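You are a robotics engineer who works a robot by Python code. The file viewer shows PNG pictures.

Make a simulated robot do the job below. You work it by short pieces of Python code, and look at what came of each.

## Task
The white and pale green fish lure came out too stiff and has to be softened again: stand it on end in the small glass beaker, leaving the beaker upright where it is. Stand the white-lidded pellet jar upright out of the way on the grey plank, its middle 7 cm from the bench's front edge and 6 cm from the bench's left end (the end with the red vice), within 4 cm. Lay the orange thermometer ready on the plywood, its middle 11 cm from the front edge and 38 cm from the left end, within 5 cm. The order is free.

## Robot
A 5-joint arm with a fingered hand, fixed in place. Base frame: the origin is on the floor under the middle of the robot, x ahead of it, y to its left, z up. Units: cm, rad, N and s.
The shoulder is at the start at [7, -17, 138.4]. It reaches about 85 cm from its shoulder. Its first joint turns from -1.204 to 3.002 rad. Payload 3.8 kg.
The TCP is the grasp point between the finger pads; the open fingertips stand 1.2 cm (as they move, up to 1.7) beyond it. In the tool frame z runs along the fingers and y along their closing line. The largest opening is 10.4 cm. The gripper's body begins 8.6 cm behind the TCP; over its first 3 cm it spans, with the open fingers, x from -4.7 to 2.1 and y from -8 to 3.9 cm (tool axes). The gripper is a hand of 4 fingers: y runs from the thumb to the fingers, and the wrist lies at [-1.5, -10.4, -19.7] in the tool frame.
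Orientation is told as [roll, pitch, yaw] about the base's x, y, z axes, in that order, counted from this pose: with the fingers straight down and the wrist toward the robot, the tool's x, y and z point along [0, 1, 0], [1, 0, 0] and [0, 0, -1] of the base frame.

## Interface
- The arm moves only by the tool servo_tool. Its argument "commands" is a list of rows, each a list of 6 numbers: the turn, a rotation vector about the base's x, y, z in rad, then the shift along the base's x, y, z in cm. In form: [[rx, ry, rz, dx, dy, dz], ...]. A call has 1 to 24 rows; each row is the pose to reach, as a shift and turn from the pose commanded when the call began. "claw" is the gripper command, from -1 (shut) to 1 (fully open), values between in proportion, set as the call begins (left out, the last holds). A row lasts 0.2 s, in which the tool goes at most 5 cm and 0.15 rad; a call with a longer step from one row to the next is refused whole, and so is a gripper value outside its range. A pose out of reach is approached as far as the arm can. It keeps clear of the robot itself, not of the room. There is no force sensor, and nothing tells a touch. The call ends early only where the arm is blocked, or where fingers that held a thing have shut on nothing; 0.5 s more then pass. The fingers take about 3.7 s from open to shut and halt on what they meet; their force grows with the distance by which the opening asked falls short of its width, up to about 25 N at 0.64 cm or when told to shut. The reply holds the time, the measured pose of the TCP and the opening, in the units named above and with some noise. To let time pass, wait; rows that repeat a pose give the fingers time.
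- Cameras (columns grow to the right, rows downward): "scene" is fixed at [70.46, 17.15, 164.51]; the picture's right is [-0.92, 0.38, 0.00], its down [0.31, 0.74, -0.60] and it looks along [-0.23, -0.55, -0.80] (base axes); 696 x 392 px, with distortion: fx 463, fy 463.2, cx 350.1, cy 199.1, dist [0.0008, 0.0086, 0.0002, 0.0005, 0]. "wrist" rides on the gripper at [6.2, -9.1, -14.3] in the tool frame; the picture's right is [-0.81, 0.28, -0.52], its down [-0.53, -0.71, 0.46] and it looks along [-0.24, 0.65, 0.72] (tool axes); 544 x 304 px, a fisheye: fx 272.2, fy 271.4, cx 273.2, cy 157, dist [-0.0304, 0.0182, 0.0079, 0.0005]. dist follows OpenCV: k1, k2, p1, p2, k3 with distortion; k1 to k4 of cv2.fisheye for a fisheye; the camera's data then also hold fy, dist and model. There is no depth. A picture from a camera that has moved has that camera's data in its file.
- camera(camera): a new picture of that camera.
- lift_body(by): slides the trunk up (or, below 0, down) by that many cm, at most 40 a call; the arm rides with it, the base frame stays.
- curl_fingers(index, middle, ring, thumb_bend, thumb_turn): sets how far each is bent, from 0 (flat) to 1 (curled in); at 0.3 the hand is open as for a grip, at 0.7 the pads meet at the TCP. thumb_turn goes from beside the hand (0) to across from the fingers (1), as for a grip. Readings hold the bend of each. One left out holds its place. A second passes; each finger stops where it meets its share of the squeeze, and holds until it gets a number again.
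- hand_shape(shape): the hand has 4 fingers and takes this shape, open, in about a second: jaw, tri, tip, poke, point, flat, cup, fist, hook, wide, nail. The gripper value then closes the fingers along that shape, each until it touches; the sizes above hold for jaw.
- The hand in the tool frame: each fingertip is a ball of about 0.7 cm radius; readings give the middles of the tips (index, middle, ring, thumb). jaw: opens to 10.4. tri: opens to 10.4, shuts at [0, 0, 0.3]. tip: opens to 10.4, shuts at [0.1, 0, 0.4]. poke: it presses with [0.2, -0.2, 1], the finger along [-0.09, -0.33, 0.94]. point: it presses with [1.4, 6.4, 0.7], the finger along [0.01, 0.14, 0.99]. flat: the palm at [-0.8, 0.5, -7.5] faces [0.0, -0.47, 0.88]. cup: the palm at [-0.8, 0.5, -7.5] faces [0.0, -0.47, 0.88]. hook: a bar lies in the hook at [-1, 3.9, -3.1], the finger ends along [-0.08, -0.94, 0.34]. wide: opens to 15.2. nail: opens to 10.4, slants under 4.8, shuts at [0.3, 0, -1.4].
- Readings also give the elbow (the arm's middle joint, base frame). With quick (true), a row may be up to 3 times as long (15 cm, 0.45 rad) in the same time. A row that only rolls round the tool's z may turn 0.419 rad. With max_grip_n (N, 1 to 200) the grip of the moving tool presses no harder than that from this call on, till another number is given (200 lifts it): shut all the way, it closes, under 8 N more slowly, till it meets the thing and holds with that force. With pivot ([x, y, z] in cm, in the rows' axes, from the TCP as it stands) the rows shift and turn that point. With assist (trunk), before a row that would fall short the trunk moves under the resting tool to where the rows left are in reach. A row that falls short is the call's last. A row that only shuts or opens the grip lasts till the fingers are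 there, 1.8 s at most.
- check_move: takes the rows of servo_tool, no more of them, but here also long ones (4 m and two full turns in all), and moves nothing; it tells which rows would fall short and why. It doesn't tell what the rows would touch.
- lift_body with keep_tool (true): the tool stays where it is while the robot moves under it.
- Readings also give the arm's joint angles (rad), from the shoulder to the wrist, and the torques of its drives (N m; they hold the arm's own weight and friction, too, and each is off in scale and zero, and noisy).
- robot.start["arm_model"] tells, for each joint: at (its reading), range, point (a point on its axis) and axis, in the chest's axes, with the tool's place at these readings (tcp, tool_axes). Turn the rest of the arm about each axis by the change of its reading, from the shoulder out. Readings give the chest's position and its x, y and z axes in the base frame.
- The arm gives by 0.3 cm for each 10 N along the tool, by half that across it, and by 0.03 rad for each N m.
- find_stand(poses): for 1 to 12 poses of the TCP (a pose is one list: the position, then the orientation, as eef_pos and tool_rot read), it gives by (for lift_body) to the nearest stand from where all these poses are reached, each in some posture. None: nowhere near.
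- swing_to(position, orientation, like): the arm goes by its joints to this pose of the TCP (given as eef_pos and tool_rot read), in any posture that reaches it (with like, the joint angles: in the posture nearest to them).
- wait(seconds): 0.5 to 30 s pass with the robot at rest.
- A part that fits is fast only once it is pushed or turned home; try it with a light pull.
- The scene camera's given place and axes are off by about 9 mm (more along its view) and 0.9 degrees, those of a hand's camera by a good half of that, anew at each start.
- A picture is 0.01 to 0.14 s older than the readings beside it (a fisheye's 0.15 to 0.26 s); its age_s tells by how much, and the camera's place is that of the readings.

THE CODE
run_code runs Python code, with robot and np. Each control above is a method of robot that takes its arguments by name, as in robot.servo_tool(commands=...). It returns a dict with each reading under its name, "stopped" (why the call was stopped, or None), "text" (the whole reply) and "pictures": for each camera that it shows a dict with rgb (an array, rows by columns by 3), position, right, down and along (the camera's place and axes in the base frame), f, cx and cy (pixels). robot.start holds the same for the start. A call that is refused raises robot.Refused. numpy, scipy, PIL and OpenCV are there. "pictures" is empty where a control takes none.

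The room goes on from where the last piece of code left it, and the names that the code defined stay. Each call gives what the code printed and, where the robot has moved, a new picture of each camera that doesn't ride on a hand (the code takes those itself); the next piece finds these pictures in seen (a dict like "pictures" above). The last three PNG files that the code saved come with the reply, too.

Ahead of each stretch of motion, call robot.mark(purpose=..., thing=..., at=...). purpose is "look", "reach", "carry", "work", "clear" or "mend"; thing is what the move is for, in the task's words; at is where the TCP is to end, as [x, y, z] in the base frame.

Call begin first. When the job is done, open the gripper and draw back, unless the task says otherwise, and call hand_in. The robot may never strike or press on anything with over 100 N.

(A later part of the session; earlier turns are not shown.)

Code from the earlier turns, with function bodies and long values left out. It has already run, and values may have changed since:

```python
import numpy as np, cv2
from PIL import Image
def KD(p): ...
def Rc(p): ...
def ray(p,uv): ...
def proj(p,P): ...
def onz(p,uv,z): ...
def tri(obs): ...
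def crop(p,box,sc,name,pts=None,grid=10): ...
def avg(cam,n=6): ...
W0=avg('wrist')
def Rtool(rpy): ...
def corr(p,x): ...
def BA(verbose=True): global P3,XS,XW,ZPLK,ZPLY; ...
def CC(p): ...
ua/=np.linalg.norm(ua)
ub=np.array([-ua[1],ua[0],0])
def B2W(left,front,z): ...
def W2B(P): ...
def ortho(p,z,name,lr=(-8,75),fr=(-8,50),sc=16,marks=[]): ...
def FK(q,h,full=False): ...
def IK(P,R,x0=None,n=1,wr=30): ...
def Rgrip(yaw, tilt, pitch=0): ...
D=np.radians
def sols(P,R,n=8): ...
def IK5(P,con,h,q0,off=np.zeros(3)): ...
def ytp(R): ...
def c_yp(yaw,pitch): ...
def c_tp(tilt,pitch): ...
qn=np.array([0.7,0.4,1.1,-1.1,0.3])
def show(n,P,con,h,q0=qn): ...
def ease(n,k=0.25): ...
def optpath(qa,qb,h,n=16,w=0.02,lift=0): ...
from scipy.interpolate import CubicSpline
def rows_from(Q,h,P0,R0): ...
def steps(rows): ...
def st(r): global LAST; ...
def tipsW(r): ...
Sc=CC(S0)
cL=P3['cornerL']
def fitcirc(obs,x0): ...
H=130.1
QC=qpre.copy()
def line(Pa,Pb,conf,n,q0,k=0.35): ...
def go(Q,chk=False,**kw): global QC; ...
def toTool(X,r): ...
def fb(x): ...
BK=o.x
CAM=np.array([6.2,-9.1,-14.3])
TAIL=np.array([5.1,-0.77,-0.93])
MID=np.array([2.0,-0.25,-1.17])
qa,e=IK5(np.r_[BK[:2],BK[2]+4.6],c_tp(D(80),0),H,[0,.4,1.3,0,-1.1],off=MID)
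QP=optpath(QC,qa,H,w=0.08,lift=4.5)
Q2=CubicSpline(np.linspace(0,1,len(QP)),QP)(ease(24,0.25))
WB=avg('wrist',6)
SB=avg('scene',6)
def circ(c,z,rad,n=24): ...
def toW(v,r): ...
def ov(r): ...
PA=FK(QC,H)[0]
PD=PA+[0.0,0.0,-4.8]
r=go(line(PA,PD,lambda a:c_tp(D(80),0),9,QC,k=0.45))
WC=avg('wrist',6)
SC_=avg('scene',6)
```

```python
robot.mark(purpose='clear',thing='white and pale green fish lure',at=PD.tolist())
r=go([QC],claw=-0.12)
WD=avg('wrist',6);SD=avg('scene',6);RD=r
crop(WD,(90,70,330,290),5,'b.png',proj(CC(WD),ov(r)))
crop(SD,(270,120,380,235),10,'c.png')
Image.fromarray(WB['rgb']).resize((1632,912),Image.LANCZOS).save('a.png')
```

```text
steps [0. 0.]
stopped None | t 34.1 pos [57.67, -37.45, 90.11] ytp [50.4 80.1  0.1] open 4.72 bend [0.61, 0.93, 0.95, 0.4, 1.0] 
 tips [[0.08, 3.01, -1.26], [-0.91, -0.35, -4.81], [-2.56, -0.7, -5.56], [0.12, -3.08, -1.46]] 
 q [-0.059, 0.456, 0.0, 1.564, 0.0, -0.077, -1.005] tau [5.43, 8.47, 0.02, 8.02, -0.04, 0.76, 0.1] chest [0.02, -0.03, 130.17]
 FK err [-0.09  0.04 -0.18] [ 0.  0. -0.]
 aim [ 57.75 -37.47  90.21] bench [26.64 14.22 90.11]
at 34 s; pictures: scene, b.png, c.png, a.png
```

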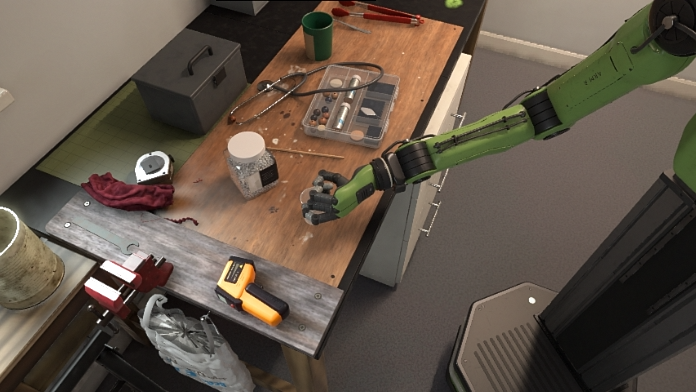

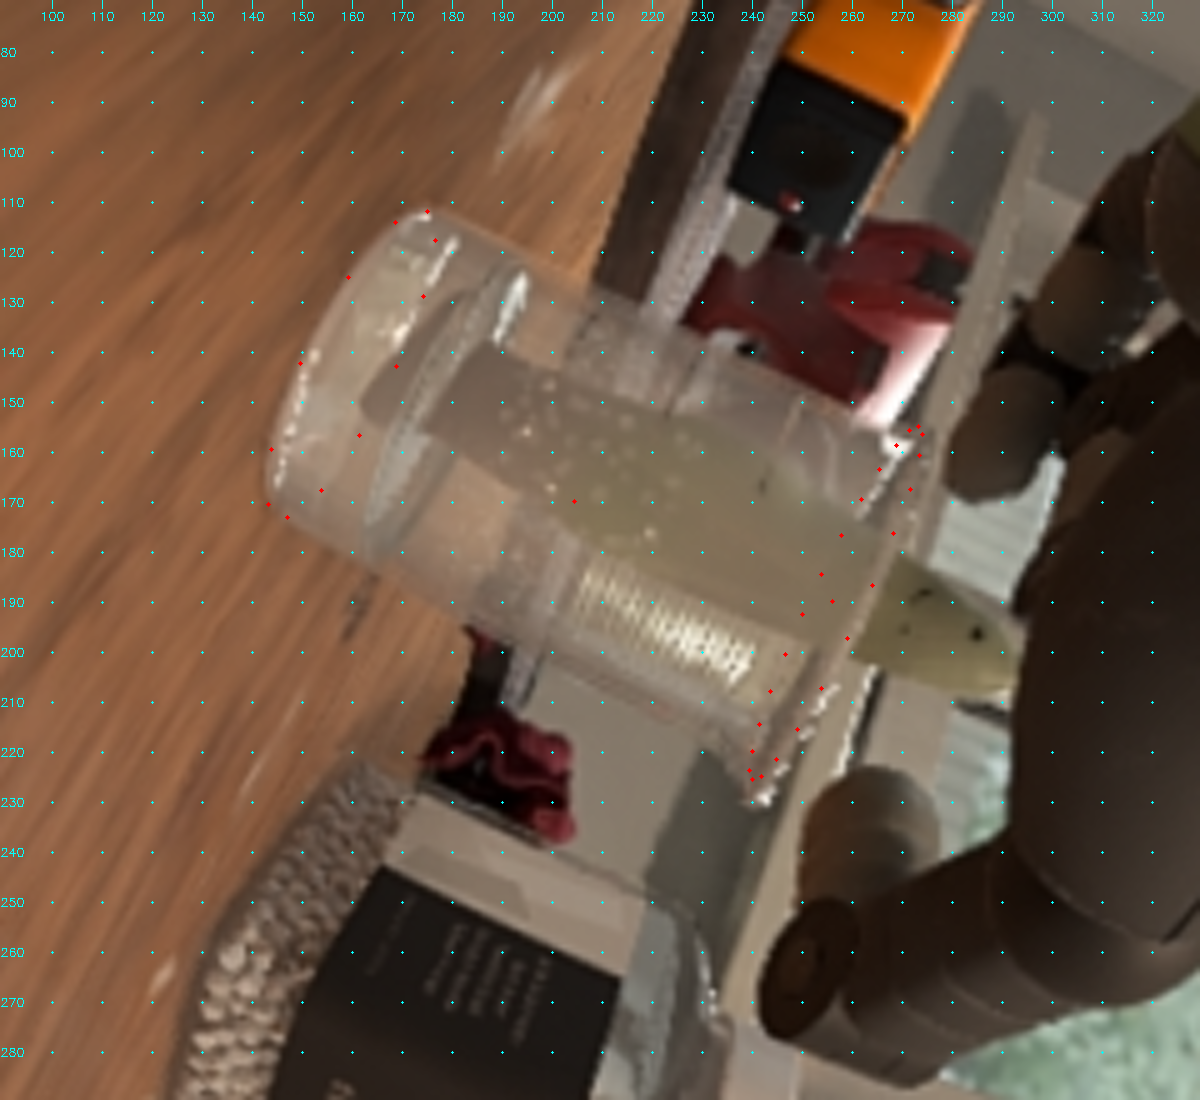

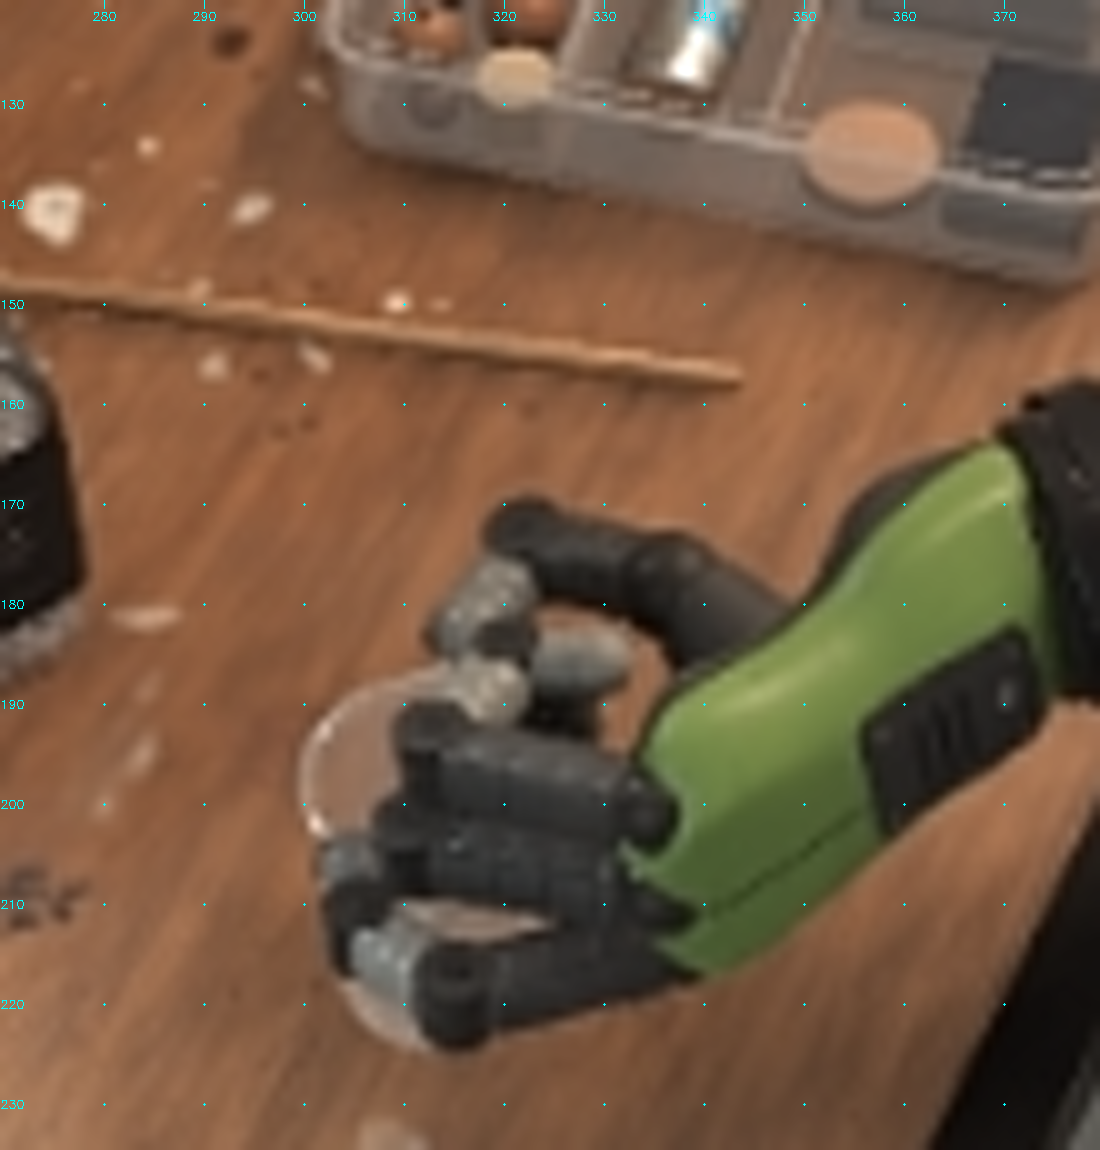

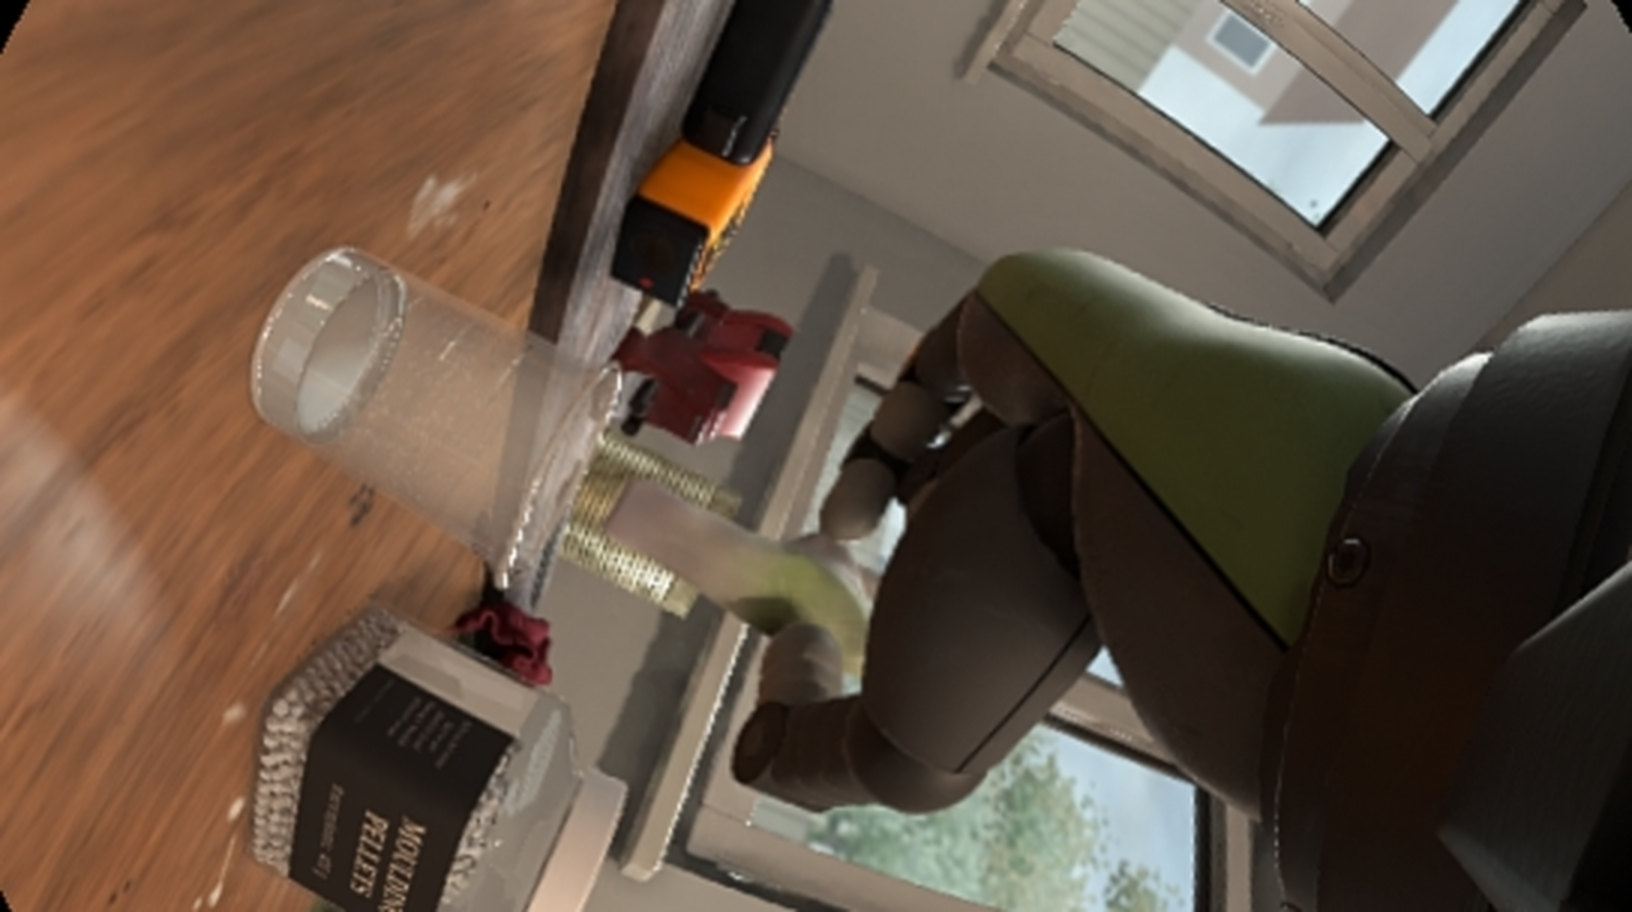

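```python
ortho(Sc,ZPLK+2.0,'a.png',lr=(-3,16),fr=(2,26),sc=44)
ortho(CC(W0),ZPLK+2.0,'b.png',lr=(-3,16),fr=(2,26),sc=44)
def side(p,Lc,fr=(3,25),zr=(81,90),sc=50,gain=1):
    F=np.arange(fr[0],fr[1],1/sc);Z=np.arange(zr[1],zr[0],-1/sc);FF,ZZ=np.meshgrid(F,Z)
    P=cL+Lc*ua+FF[...,None]*ub;P[...,2]=ZZ
    uv=proj(p,P.reshape(-1,3)).reshape(*FF.shape,2).astype(np.float32)
    a=cv2.remap(p['rgb'],uv[...,0],uv[...,1],cv2.INTER_CUBIC);a=(255*(a/255.)**0.55).astype(np.uint8)
    for f in range(fr[0],fr[1]):
        cv2.putText(a,str(f),(int((f-fr[0])*sc)-6,12),0,.4,(0,255,255))
        for z in range(zr[0],zr[1]): cv2.circle(a,(int((f-fr[0])*sc),int((zr[1]-z)*sc)),1,(0,255,255),-1)
    for z in range(zr[0],zr[1]): cv2.putText(a,str(z),(0,int((zr[1]-z)*sc)),0,.4,(0,255,255))
    return a
Image.fromarray(np.vstack([side(CC(WB),6.8),side(CC(WC),6.8),side(CC(W0),6.8)])).save('c.png')
```

```text
at 34 s; pictures: a.png, b.png, c.png
```

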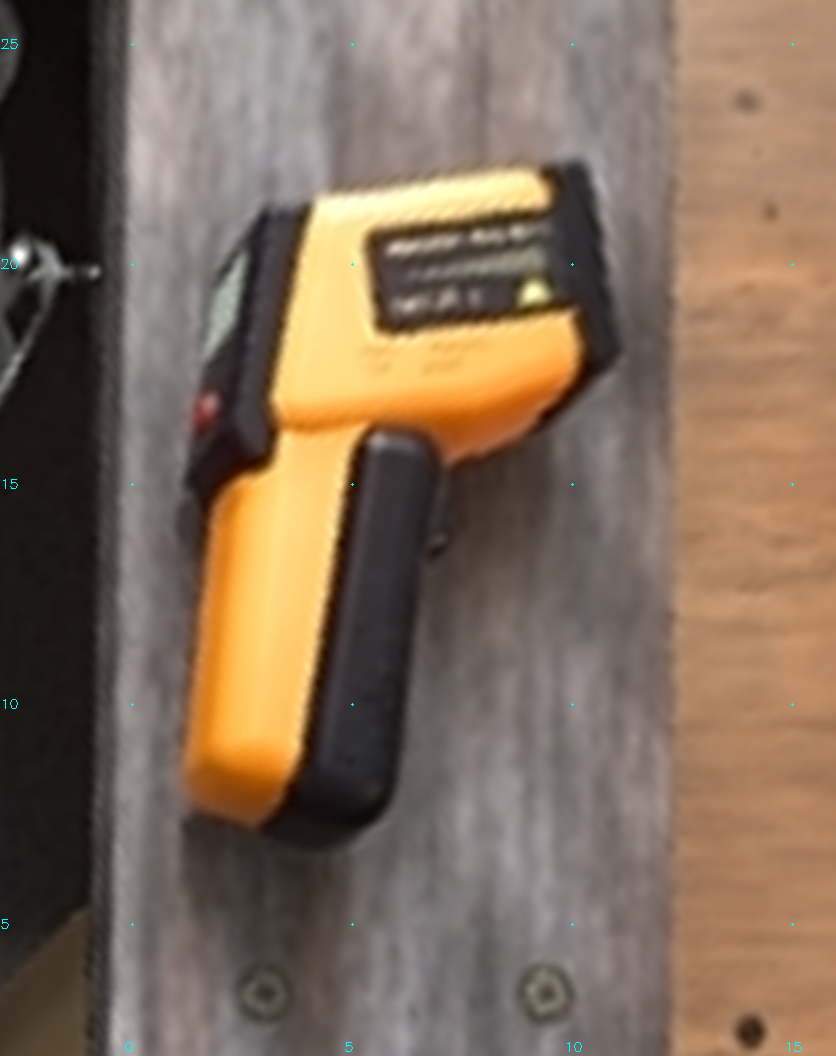

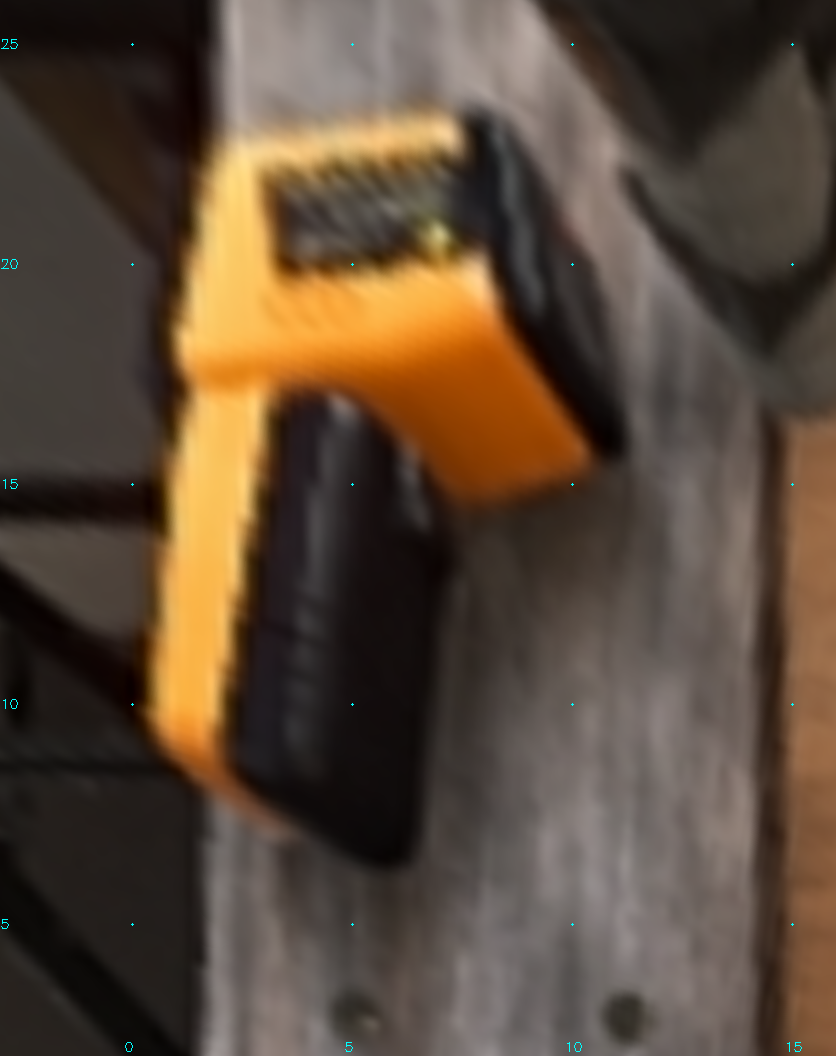

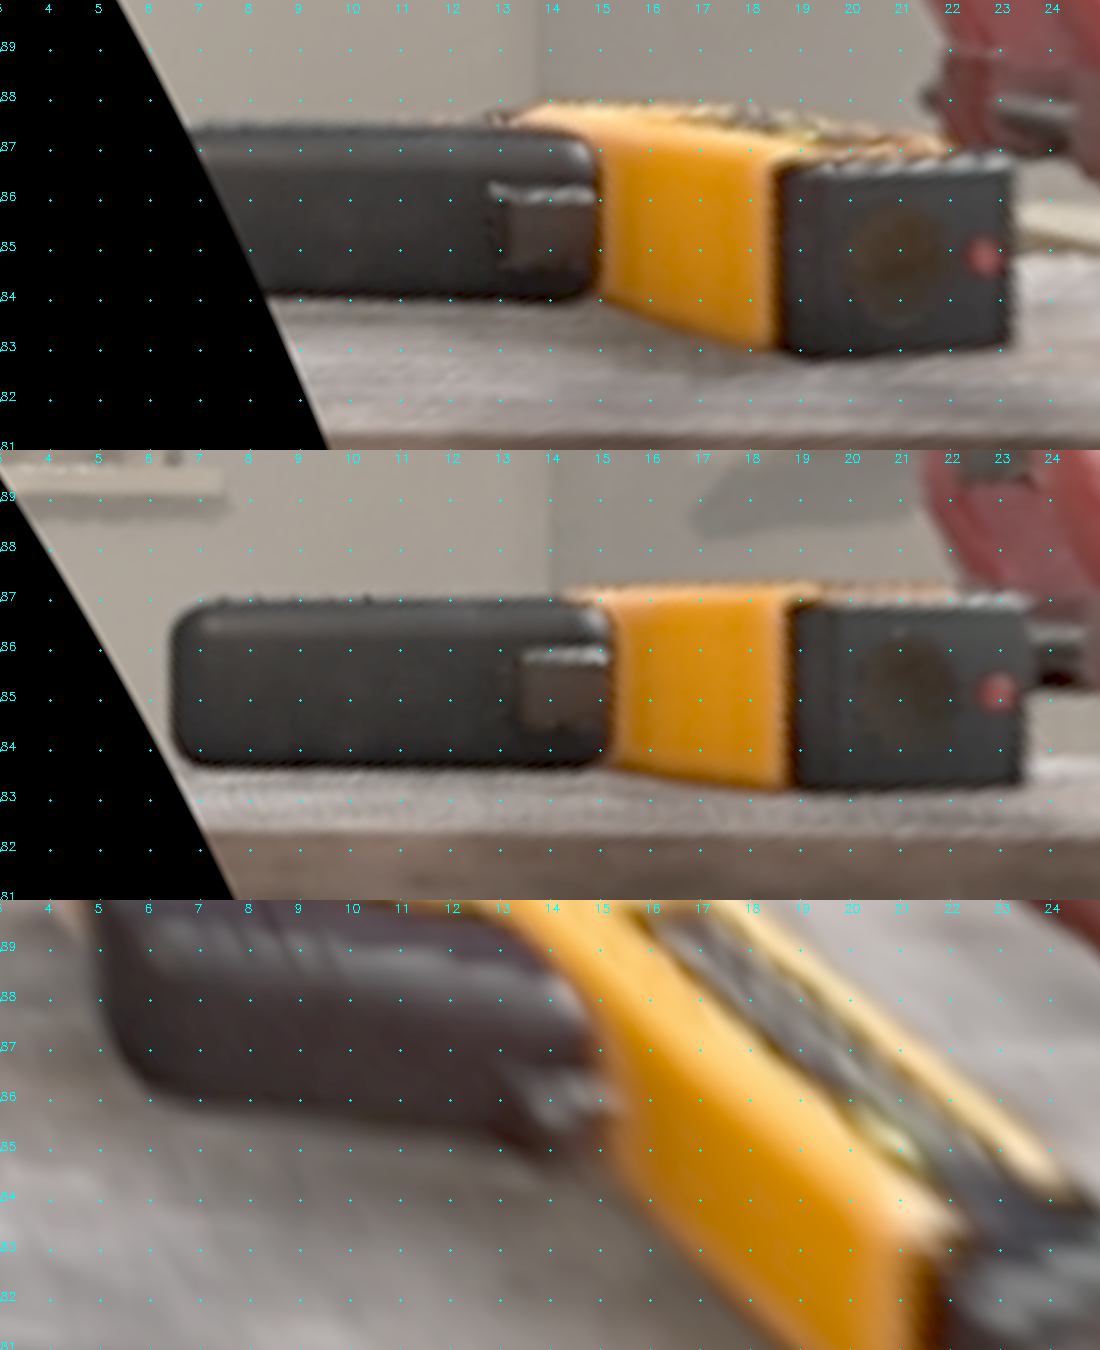

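```python
GT=B2W(3.8,11.6,85.5)
qg,e=IK5(GT,c_yp(D(41),0),H,qn);TG=ytp(FK(qg,H)[1]);print(np.degrees(TG),qg)
for h in (130,136,141,146):
    show('place %d'%h,B2W(35.5,7.5,83.85),c_tp(TG[1],0),h)
from math import comb
def bez(ctrl,conf,n,q0,k=0.3):
    ctrl=np.array(ctrl,float);m=len(ctrl)-1;u=np.linspace(0,1,400)
    C=sum(comb(m,i)*(u**i*(1-u)**(m-i))[:,None]*ctrl[i] for i in range(m+1))
    sl=np.r_[0,np.cumsum(np.linalg.norm(np.diff(C,axis=0),axis=1))];sl/=sl[-1]
    Q=[];q=q0
    for a in ease(n,k):
        P=np.array([np.interp(a,sl,C[:,j]) for j in range(3)]);q,e=IK5(P,conf(a),H,q);assert e<0.1,(a,e);Q.append(q)
    return np.array(Q)
def sm(a,a0=0,a1=1): t=np.clip((a-a0)/(a1-a0),0,1);return t*t*(3-2*t)
def pr(Q,k=2):
    for q in list(Q[::k])+[Q[-1]]:
        p_,R_,pts=FK(q,H,True);print(np.round(q,2),np.degrees(ytp(R_)).round(0),'tcp',W2B(p_).round(1),'cam',W2B(p_+R_@CAM).round(1),'wr',W2B(pts[3]).round(0),'elbow',pts[2].round(0))
PP=GT+[0,0,7.0]
Q3=bez([PD,PD+[0,0,8],PD+[0,0,10],PP+[0,0,7],PP],lambda a:c_tp(D(80)+(TG[1]-D(80))*sm(a,0.1,0.95),0),20,QC)
pr(Q3,1);go(Q3,chk=True)
```

```text
[41.   41.67  0.  ] [ 0.57  0.01  1.04 -0.68 -0.97]
   place 130 e0.0 [-0.2   0.54  1.86 -0.81 -0.29] ytp [23. 42. -0.] elbow [  4. -34. 101.] wrist [ 32. -32. 100.]
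   place 136 e0.0 [-0.19  0.46  1.65 -0.59 -0.39] ytp [25. 42. -0.] elbow [  4. -32. 106.] wrist [ 32. -33. 100.]
   place 141 e0.0 [-0.15  0.4   1.44 -0.41 -0.47] ytp [27. 42. -0.] elbow [  5. -30. 110.] wrist [ 32. -33. 100.]
   place 146 e0.0 [-0.07  0.35  1.19 -0.23 -0.54] ytp [27. 42.  0.] elbow [  8. -29. 114.] wrist [ 32. -33. 100.]
[-0.06  0.46  1.58 -0.09 -1.  ] [50. 80.  0.] tcp [26.6 14.3 90.5] cam [37.1  0.1 86.8] wr [39. -4. 95.] elbow [  8. -32. 100.]
[-0.06  0.47  1.6  -0.12 -0.99] [50. 80. -0.] tcp [26.6 14.3 91.2] cam [37.1  0.1 87.6] wr [39. -4. 96.] elbow [  8. -32. 100.]
[-0.07  0.49  1.65 -0.16 -0.97] [50. 80. -0.] tcp [26.6 14.3 92.4] cam [37.1  0.1 88.8] wr [39. -4. 97.] elbow [  8. -33. 100.]
[-0.07  0.5   1.7  -0.21 -0.96] [50. 80.  0.] tcp [26.4 14.3 94. ] cam [36.9  0.  90.4] wr [39. -4. 99.] elbow [  8. -33. 100.]
[-0.05  0.5   1.76 -0.3  -0.95] [49. 79. -0.] tcp [25.8 14.2 95.7] cam [36.  -0.3 92.3] wr [ 38.  -4. 101.] elbow [  9. -33. 100.]
[-0.    0.47  1.8  -0.43 -0.96] [47. 77. -0.] tcp [24.4 14.  97.1] cam [34.2 -0.9 94.2] wr [ 36.  -4. 103.] elbow [ 10. -32. 100.]
[ 0.06  0.4   1.83 -0.56 -0.99] [45. 74. -0.] tcp [22.7 13.8 97.9] cam [31.8 -1.6 95.8] wr [ 33.  -5. 105.] elbow [ 12. -30.  99.]
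[ 0.12  0.34  1.83 -0.67 -1.01] [43. 71.  0.] tcp [20.7 13.6 98.3] cam [29.5 -2.2 97.2] wr [ 31.  -5. 106.] elbow [ 14. -28.  99.]
[ 0.19  0.28  1.81 -0.77 -1.03] [42. 67. -0.] tcp [18.8 13.4 98.5] cam [27.2 -2.6 98.4] wr [ 28.  -5. 108.] elbow [ 16. -26.  99.]
[ 0.26  0.23  1.78 -0.86 -1.03] [41. 63.  0.] tcp [16.8 13.1 98.5] cam [24.9 -3.  99.6] wr [ 26.  -4. 109.] elbow [ 18. -25.  99.]
[ 0.32  0.18  1.74 -0.93 -1.02] [40. 58.  0.] tcp [14.9 12.9 98.3] cam [ 22.8  -3.2 100.6] wr [ 24.  -4. 110.] elbow [ 20. -23.  99.]
[ 0.38  0.14  1.68 -0.99 -1.01] [40. 54. -0.] tcp [12.9 12.7 98.1] cam [ 20.7  -3.3 101.4] wr [ 22.  -3. 111.] elbow [ 22. -22. 100.]
[ 0.44  0.11  1.62 -1.03 -0.99] [39. 50. -0.] tcp [11.  12.4 97.7] cam [ 18.7  -3.3 102.1] wr [ 20.  -3. 111.] elbow [ 24. -21. 101.]
[ 0.49  0.08  1.55 -1.05 -0.97] [39. 47.  0.] tcp [ 9.1 12.2 97.1] cam [ 16.8  -3.2 102.4] wr [ 18.  -2. 112.] elbow [ 26. -20. 102.]
[ 0.53  0.05  1.47 -1.05 -0.96] [39. 44.  0.] tcp [ 7.3 12.  96.4] cam [ 15.   -3.2 102.4] wr [ 17.  -2. 112.] elbow [ 27. -19. 102.]
[ 0.56  0.03  1.4  -1.02 -0.96] [40. 42. -0.] tcp [ 5.7 11.8 95.5] cam [ 13.6  -3.1 101.9] wr [ 15.  -1. 111.] elbow [ 28. -18. 103.]
[ 0.58  0.02  1.34 -0.99 -0.96] [40. 42.  0.] tcp [ 4.6 11.7 94.5] cam [ 12.6  -3.1 101.1] wr [ 14.  -1. 110.] elbow [ 28. -18. 103.]
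[ 0.59  0.01  1.29 -0.95 -0.97] [41. 42. -0.] tcp [ 4.  11.6 93.5] cam [ 12.1  -3.1 100. ] wr [ 14.  -1. 109.] elbow [ 28. -17. 103.]
[ 0.58  0.01  1.27 -0.92 -0.97] [41. 42. -0.] tcp [ 3.8 11.6 92.8] cam [11.9 -3.1 99.3] wr [ 13.  -1. 108.] elbow [ 28. -17. 103.]
[ 0.58  0.01  1.26 -0.91 -0.97] [41. 42.  0.] tcp [ 3.8 11.6 92.5] cam [11.9 -3.1 99.1] wr [ 13.  -1. 108.] elbow [ 28. -17. 103.]
[ 0.58  0.01  1.26 -0.91 -0.97] [41. 42.  0.] tcp [ 3.8 11.6 92.5] cam [11.9 -3.1 99.1] wr [ 13.  -1. 108.] elbow [ 28. -17. 103.]
steps [1.97 0.08]
every row is in reach
fingertips at the last pose, as now bent (base frame): [[73.7, -16.8, 93.3], [70.1, -17.8, 96.6], [70.3, -18.5, 98.2], [69.0, -20.7, 93.5]]
at 34 s; pictures: scene
```

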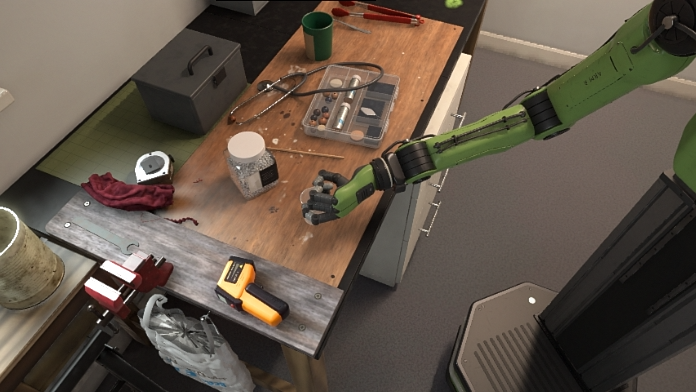

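```python
robot.mark(purpose='reach',thing='orange thermometer',at=PP.tolist())
r=go(Q3,max_grip_n=22)
r=robot.hand_shape(shape='tri');st(r)
WE=avg('wrist',6);SE=avg('scene',6);RE=r
Image.fromarray(WE['rgb']).resize((1632,912),Image.LANCZOS).save('a.png')
ortho(CC(WE),ZPLK+2.0,'b.png',lr=(-3,16),fr=(2,26),sc=44)
crop(SE,(270,160,360,240),11,'c.png')
```

```text
steps [1.97 0.08]
stopped None | t 38.4 pos [71.95, -19.38, 92.37] ytp [41.  41.7 -0. ] open 4.72 bend [0.61, 0.93, 0.95, 0.4, 1.0] 
 tips [[0.08, 3.01, -1.26], [-0.91, -0.35, -4.81], [-2.48, -0.75, -5.56], [0.12, -3.08, -1.46]] 
 q [0.581, 0.007, 0.0, 1.262, 0.0, -0.911, -0.97] tau [12.71, -0.15, -0.35, 8.91, -0.06, 0.76, 0.07] chest [0.03, -0.01, 130.17]
 FK err [-0.05  0.15 -0.12] [ 0.  0. -0.]
 aim [ 72.04 -19.5   92.5 ] bench [ 3.78 11.46 92.37]
stopped None | t 39.3 pos [71.94, -19.36, 92.39] ytp [41.  41.7 -0. ] open 9.28 bend [0.32, 0.35, 0.95, 0.35, 0.98] 
 tips [[0.65, 5.77, 0.37], [-0.92, 5.21, 0.43], [-2.48, -0.75, -5.56], [0.11, -5.76, 0.22]] 
 q [0.581, 0.007, 0.0, 1.262, 0.0, -0.911, -0.97] tau [13.12, -0.38, 0.13, 9.18, -0.09, 0.7, 0.08] chest [0.03, -0.02, 130.17]
 FK err [-0.06  0.17 -0.1 ] [ 0.  0. -0.]
at 40 s; pictures: scene, a.png, b.png, c.png
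```

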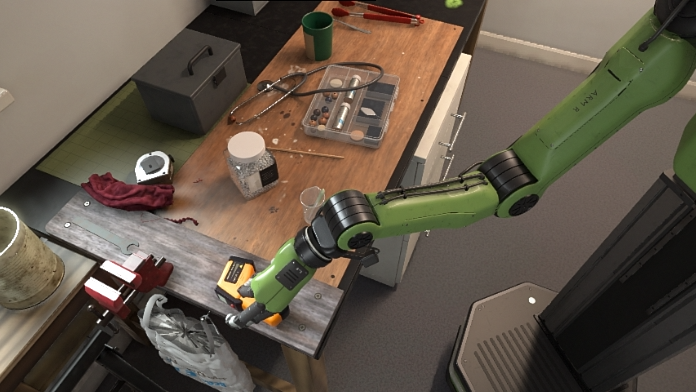

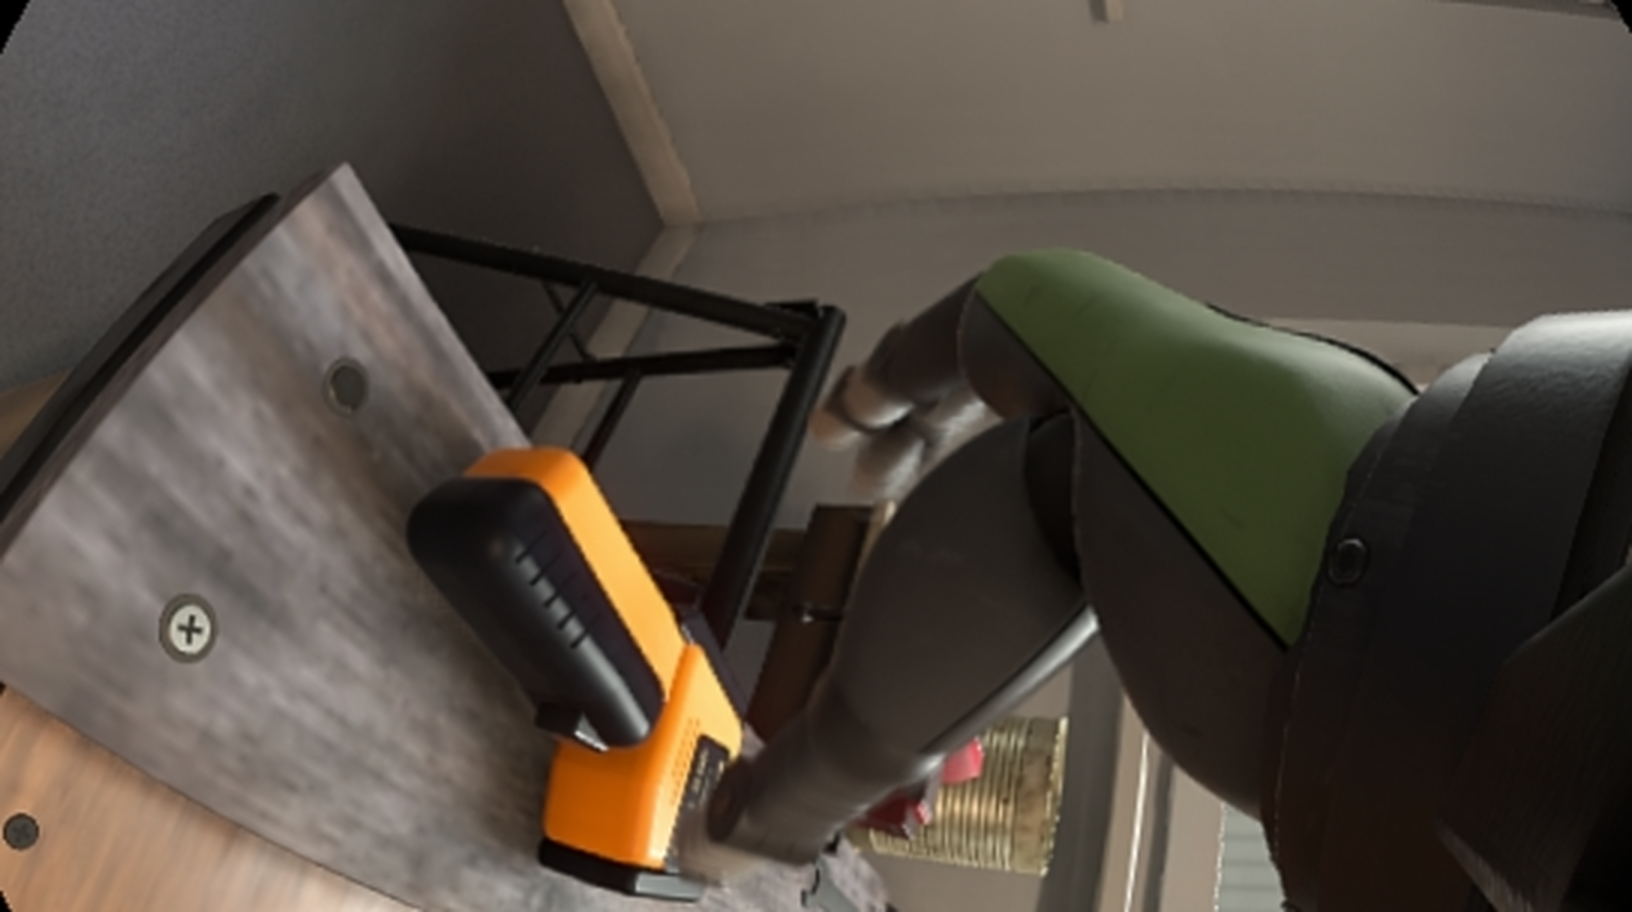

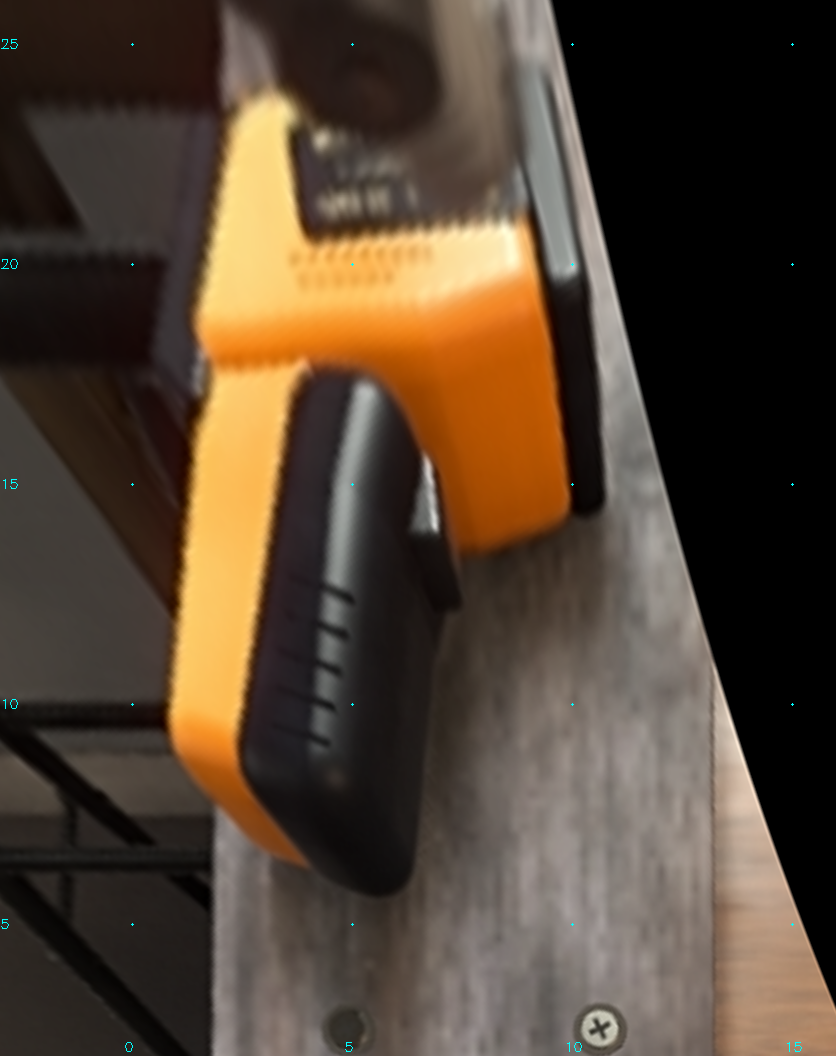

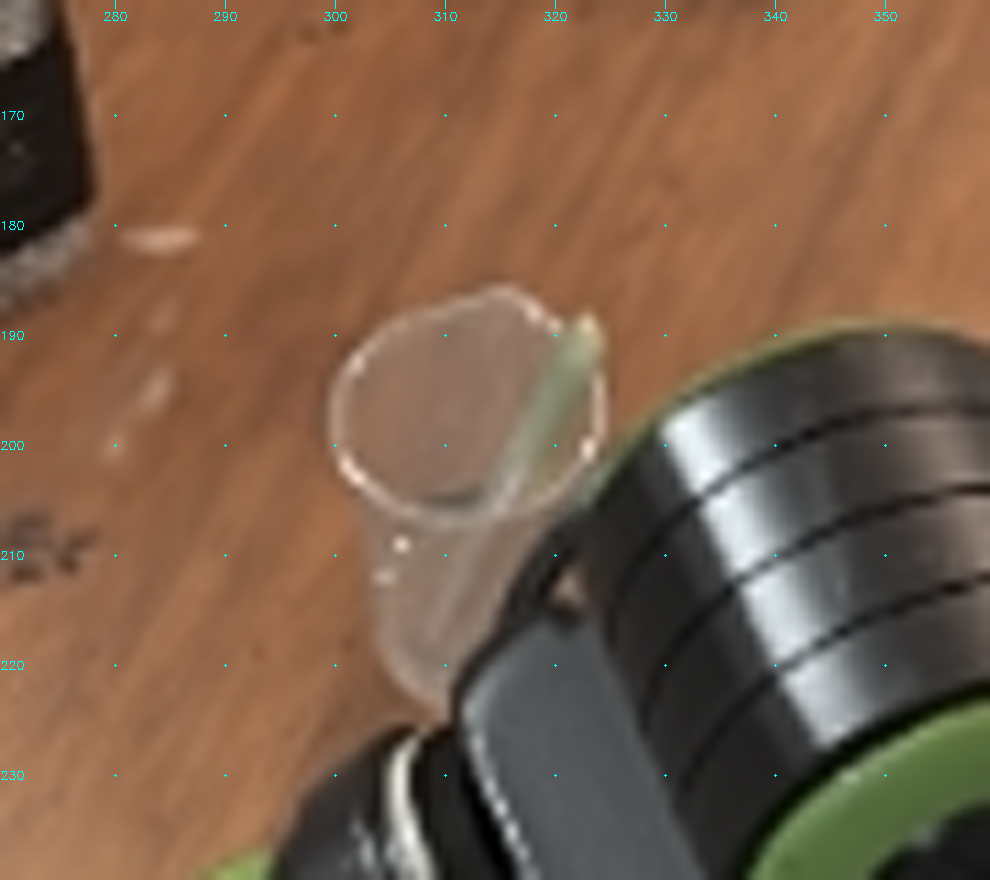

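```python
print('nose',W2B(onz(Sc,(323,188),90.8)))
GT=B2W(3.85,11.9,85.55)
robot.mark(purpose='reach',thing='orange thermometer',at=GT.tolist())
r=go(line(PP,GT,lambda a:c_yp(D(41-0.5*a),0),8,QC,k=0.4),claw=0.25)
WF=robot.camera(camera='wrist')['pictures']['wrist']
print([W2B(t) for t in tipsW(r)])
crop(WF,(150,80,380,300),5,'a.png')
if r['stopped'] is None and np.linalg.norm(np.array(r['eef_pos'])-GT)<0.4:
    r=go([QC],claw=-1,max_grip_n=22)
WG=avg('wrist',4);SG=avg('scene',4);RGr=r
crop(WG,(150,80,380,300),5,'b.png')
crop(SG,(200,230,330,350),8,'c.png')
```

```text
nose [28.48 10.98 90.8 ]
steps [1.23 0.  ]
stopped None | t 42.5 pos [72.05, -19.75, 85.49] ytp [40.6 41.2 -0.3] open 6.52 bend [0.45, 0.45, 0.95, 0.45, 0.99] 
 tips [[0.76, 4.01, 0.34], [-0.96, 3.91, 0.35], [-2.48, -0.75, -5.56], [-0.06, -3.96, 0.32]] 
 q [0.579, 0.01, 0.0, 1.028, 0.0, -0.682, -0.962] tau [13.15, -0.28, 0.05, 7.81, -0.05, 0.73, 0.17] chest [0.03, -0.02, 130.17]
 FK err [-0.11  0.01 -0.14] [0. 0. 0.]
 aim [ 72.21 -19.74  85.55] bench [ 3.97 11.79 85.49]
[array([-0.05, 11.73, 84.71]), array([ 0.14, 13.02, 85.84]), array([ 4.56,  9.95, 91.31]), array([ 7.94, 11.76, 85.31])]
steps [0. 0.]
stopped None | t 44.4 pos [72.06, -19.77, 85.46] ytp [40.6 41.2 -0.3] open 3.62 bend [0.56, 0.57, 0.99, 0.55, 1.0] 
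 tips [[0.72, 2.48, 0.45], [-0.88, 2.57, 0.39], [-2.46, -0.68, -6.15], [0.04, -2.93, 0.25]] 
 q [0.579, 0.01, 0.0, 1.026, 0.0, -0.682, -0.962] tau [13.38, 0.11, 0.01, 8.87, -0.09, 0.65, 0.13] chest [0.03, -0.01, 130.17]
 FK err [-0.07 -0.01 -0.08] [0. 0. 0.]
 aim [ 72.21 -19.74  85.55] bench [ 3.98 11.81 85.46]
at 44 s; pictures: scene, a.png, b.png, c.png
```

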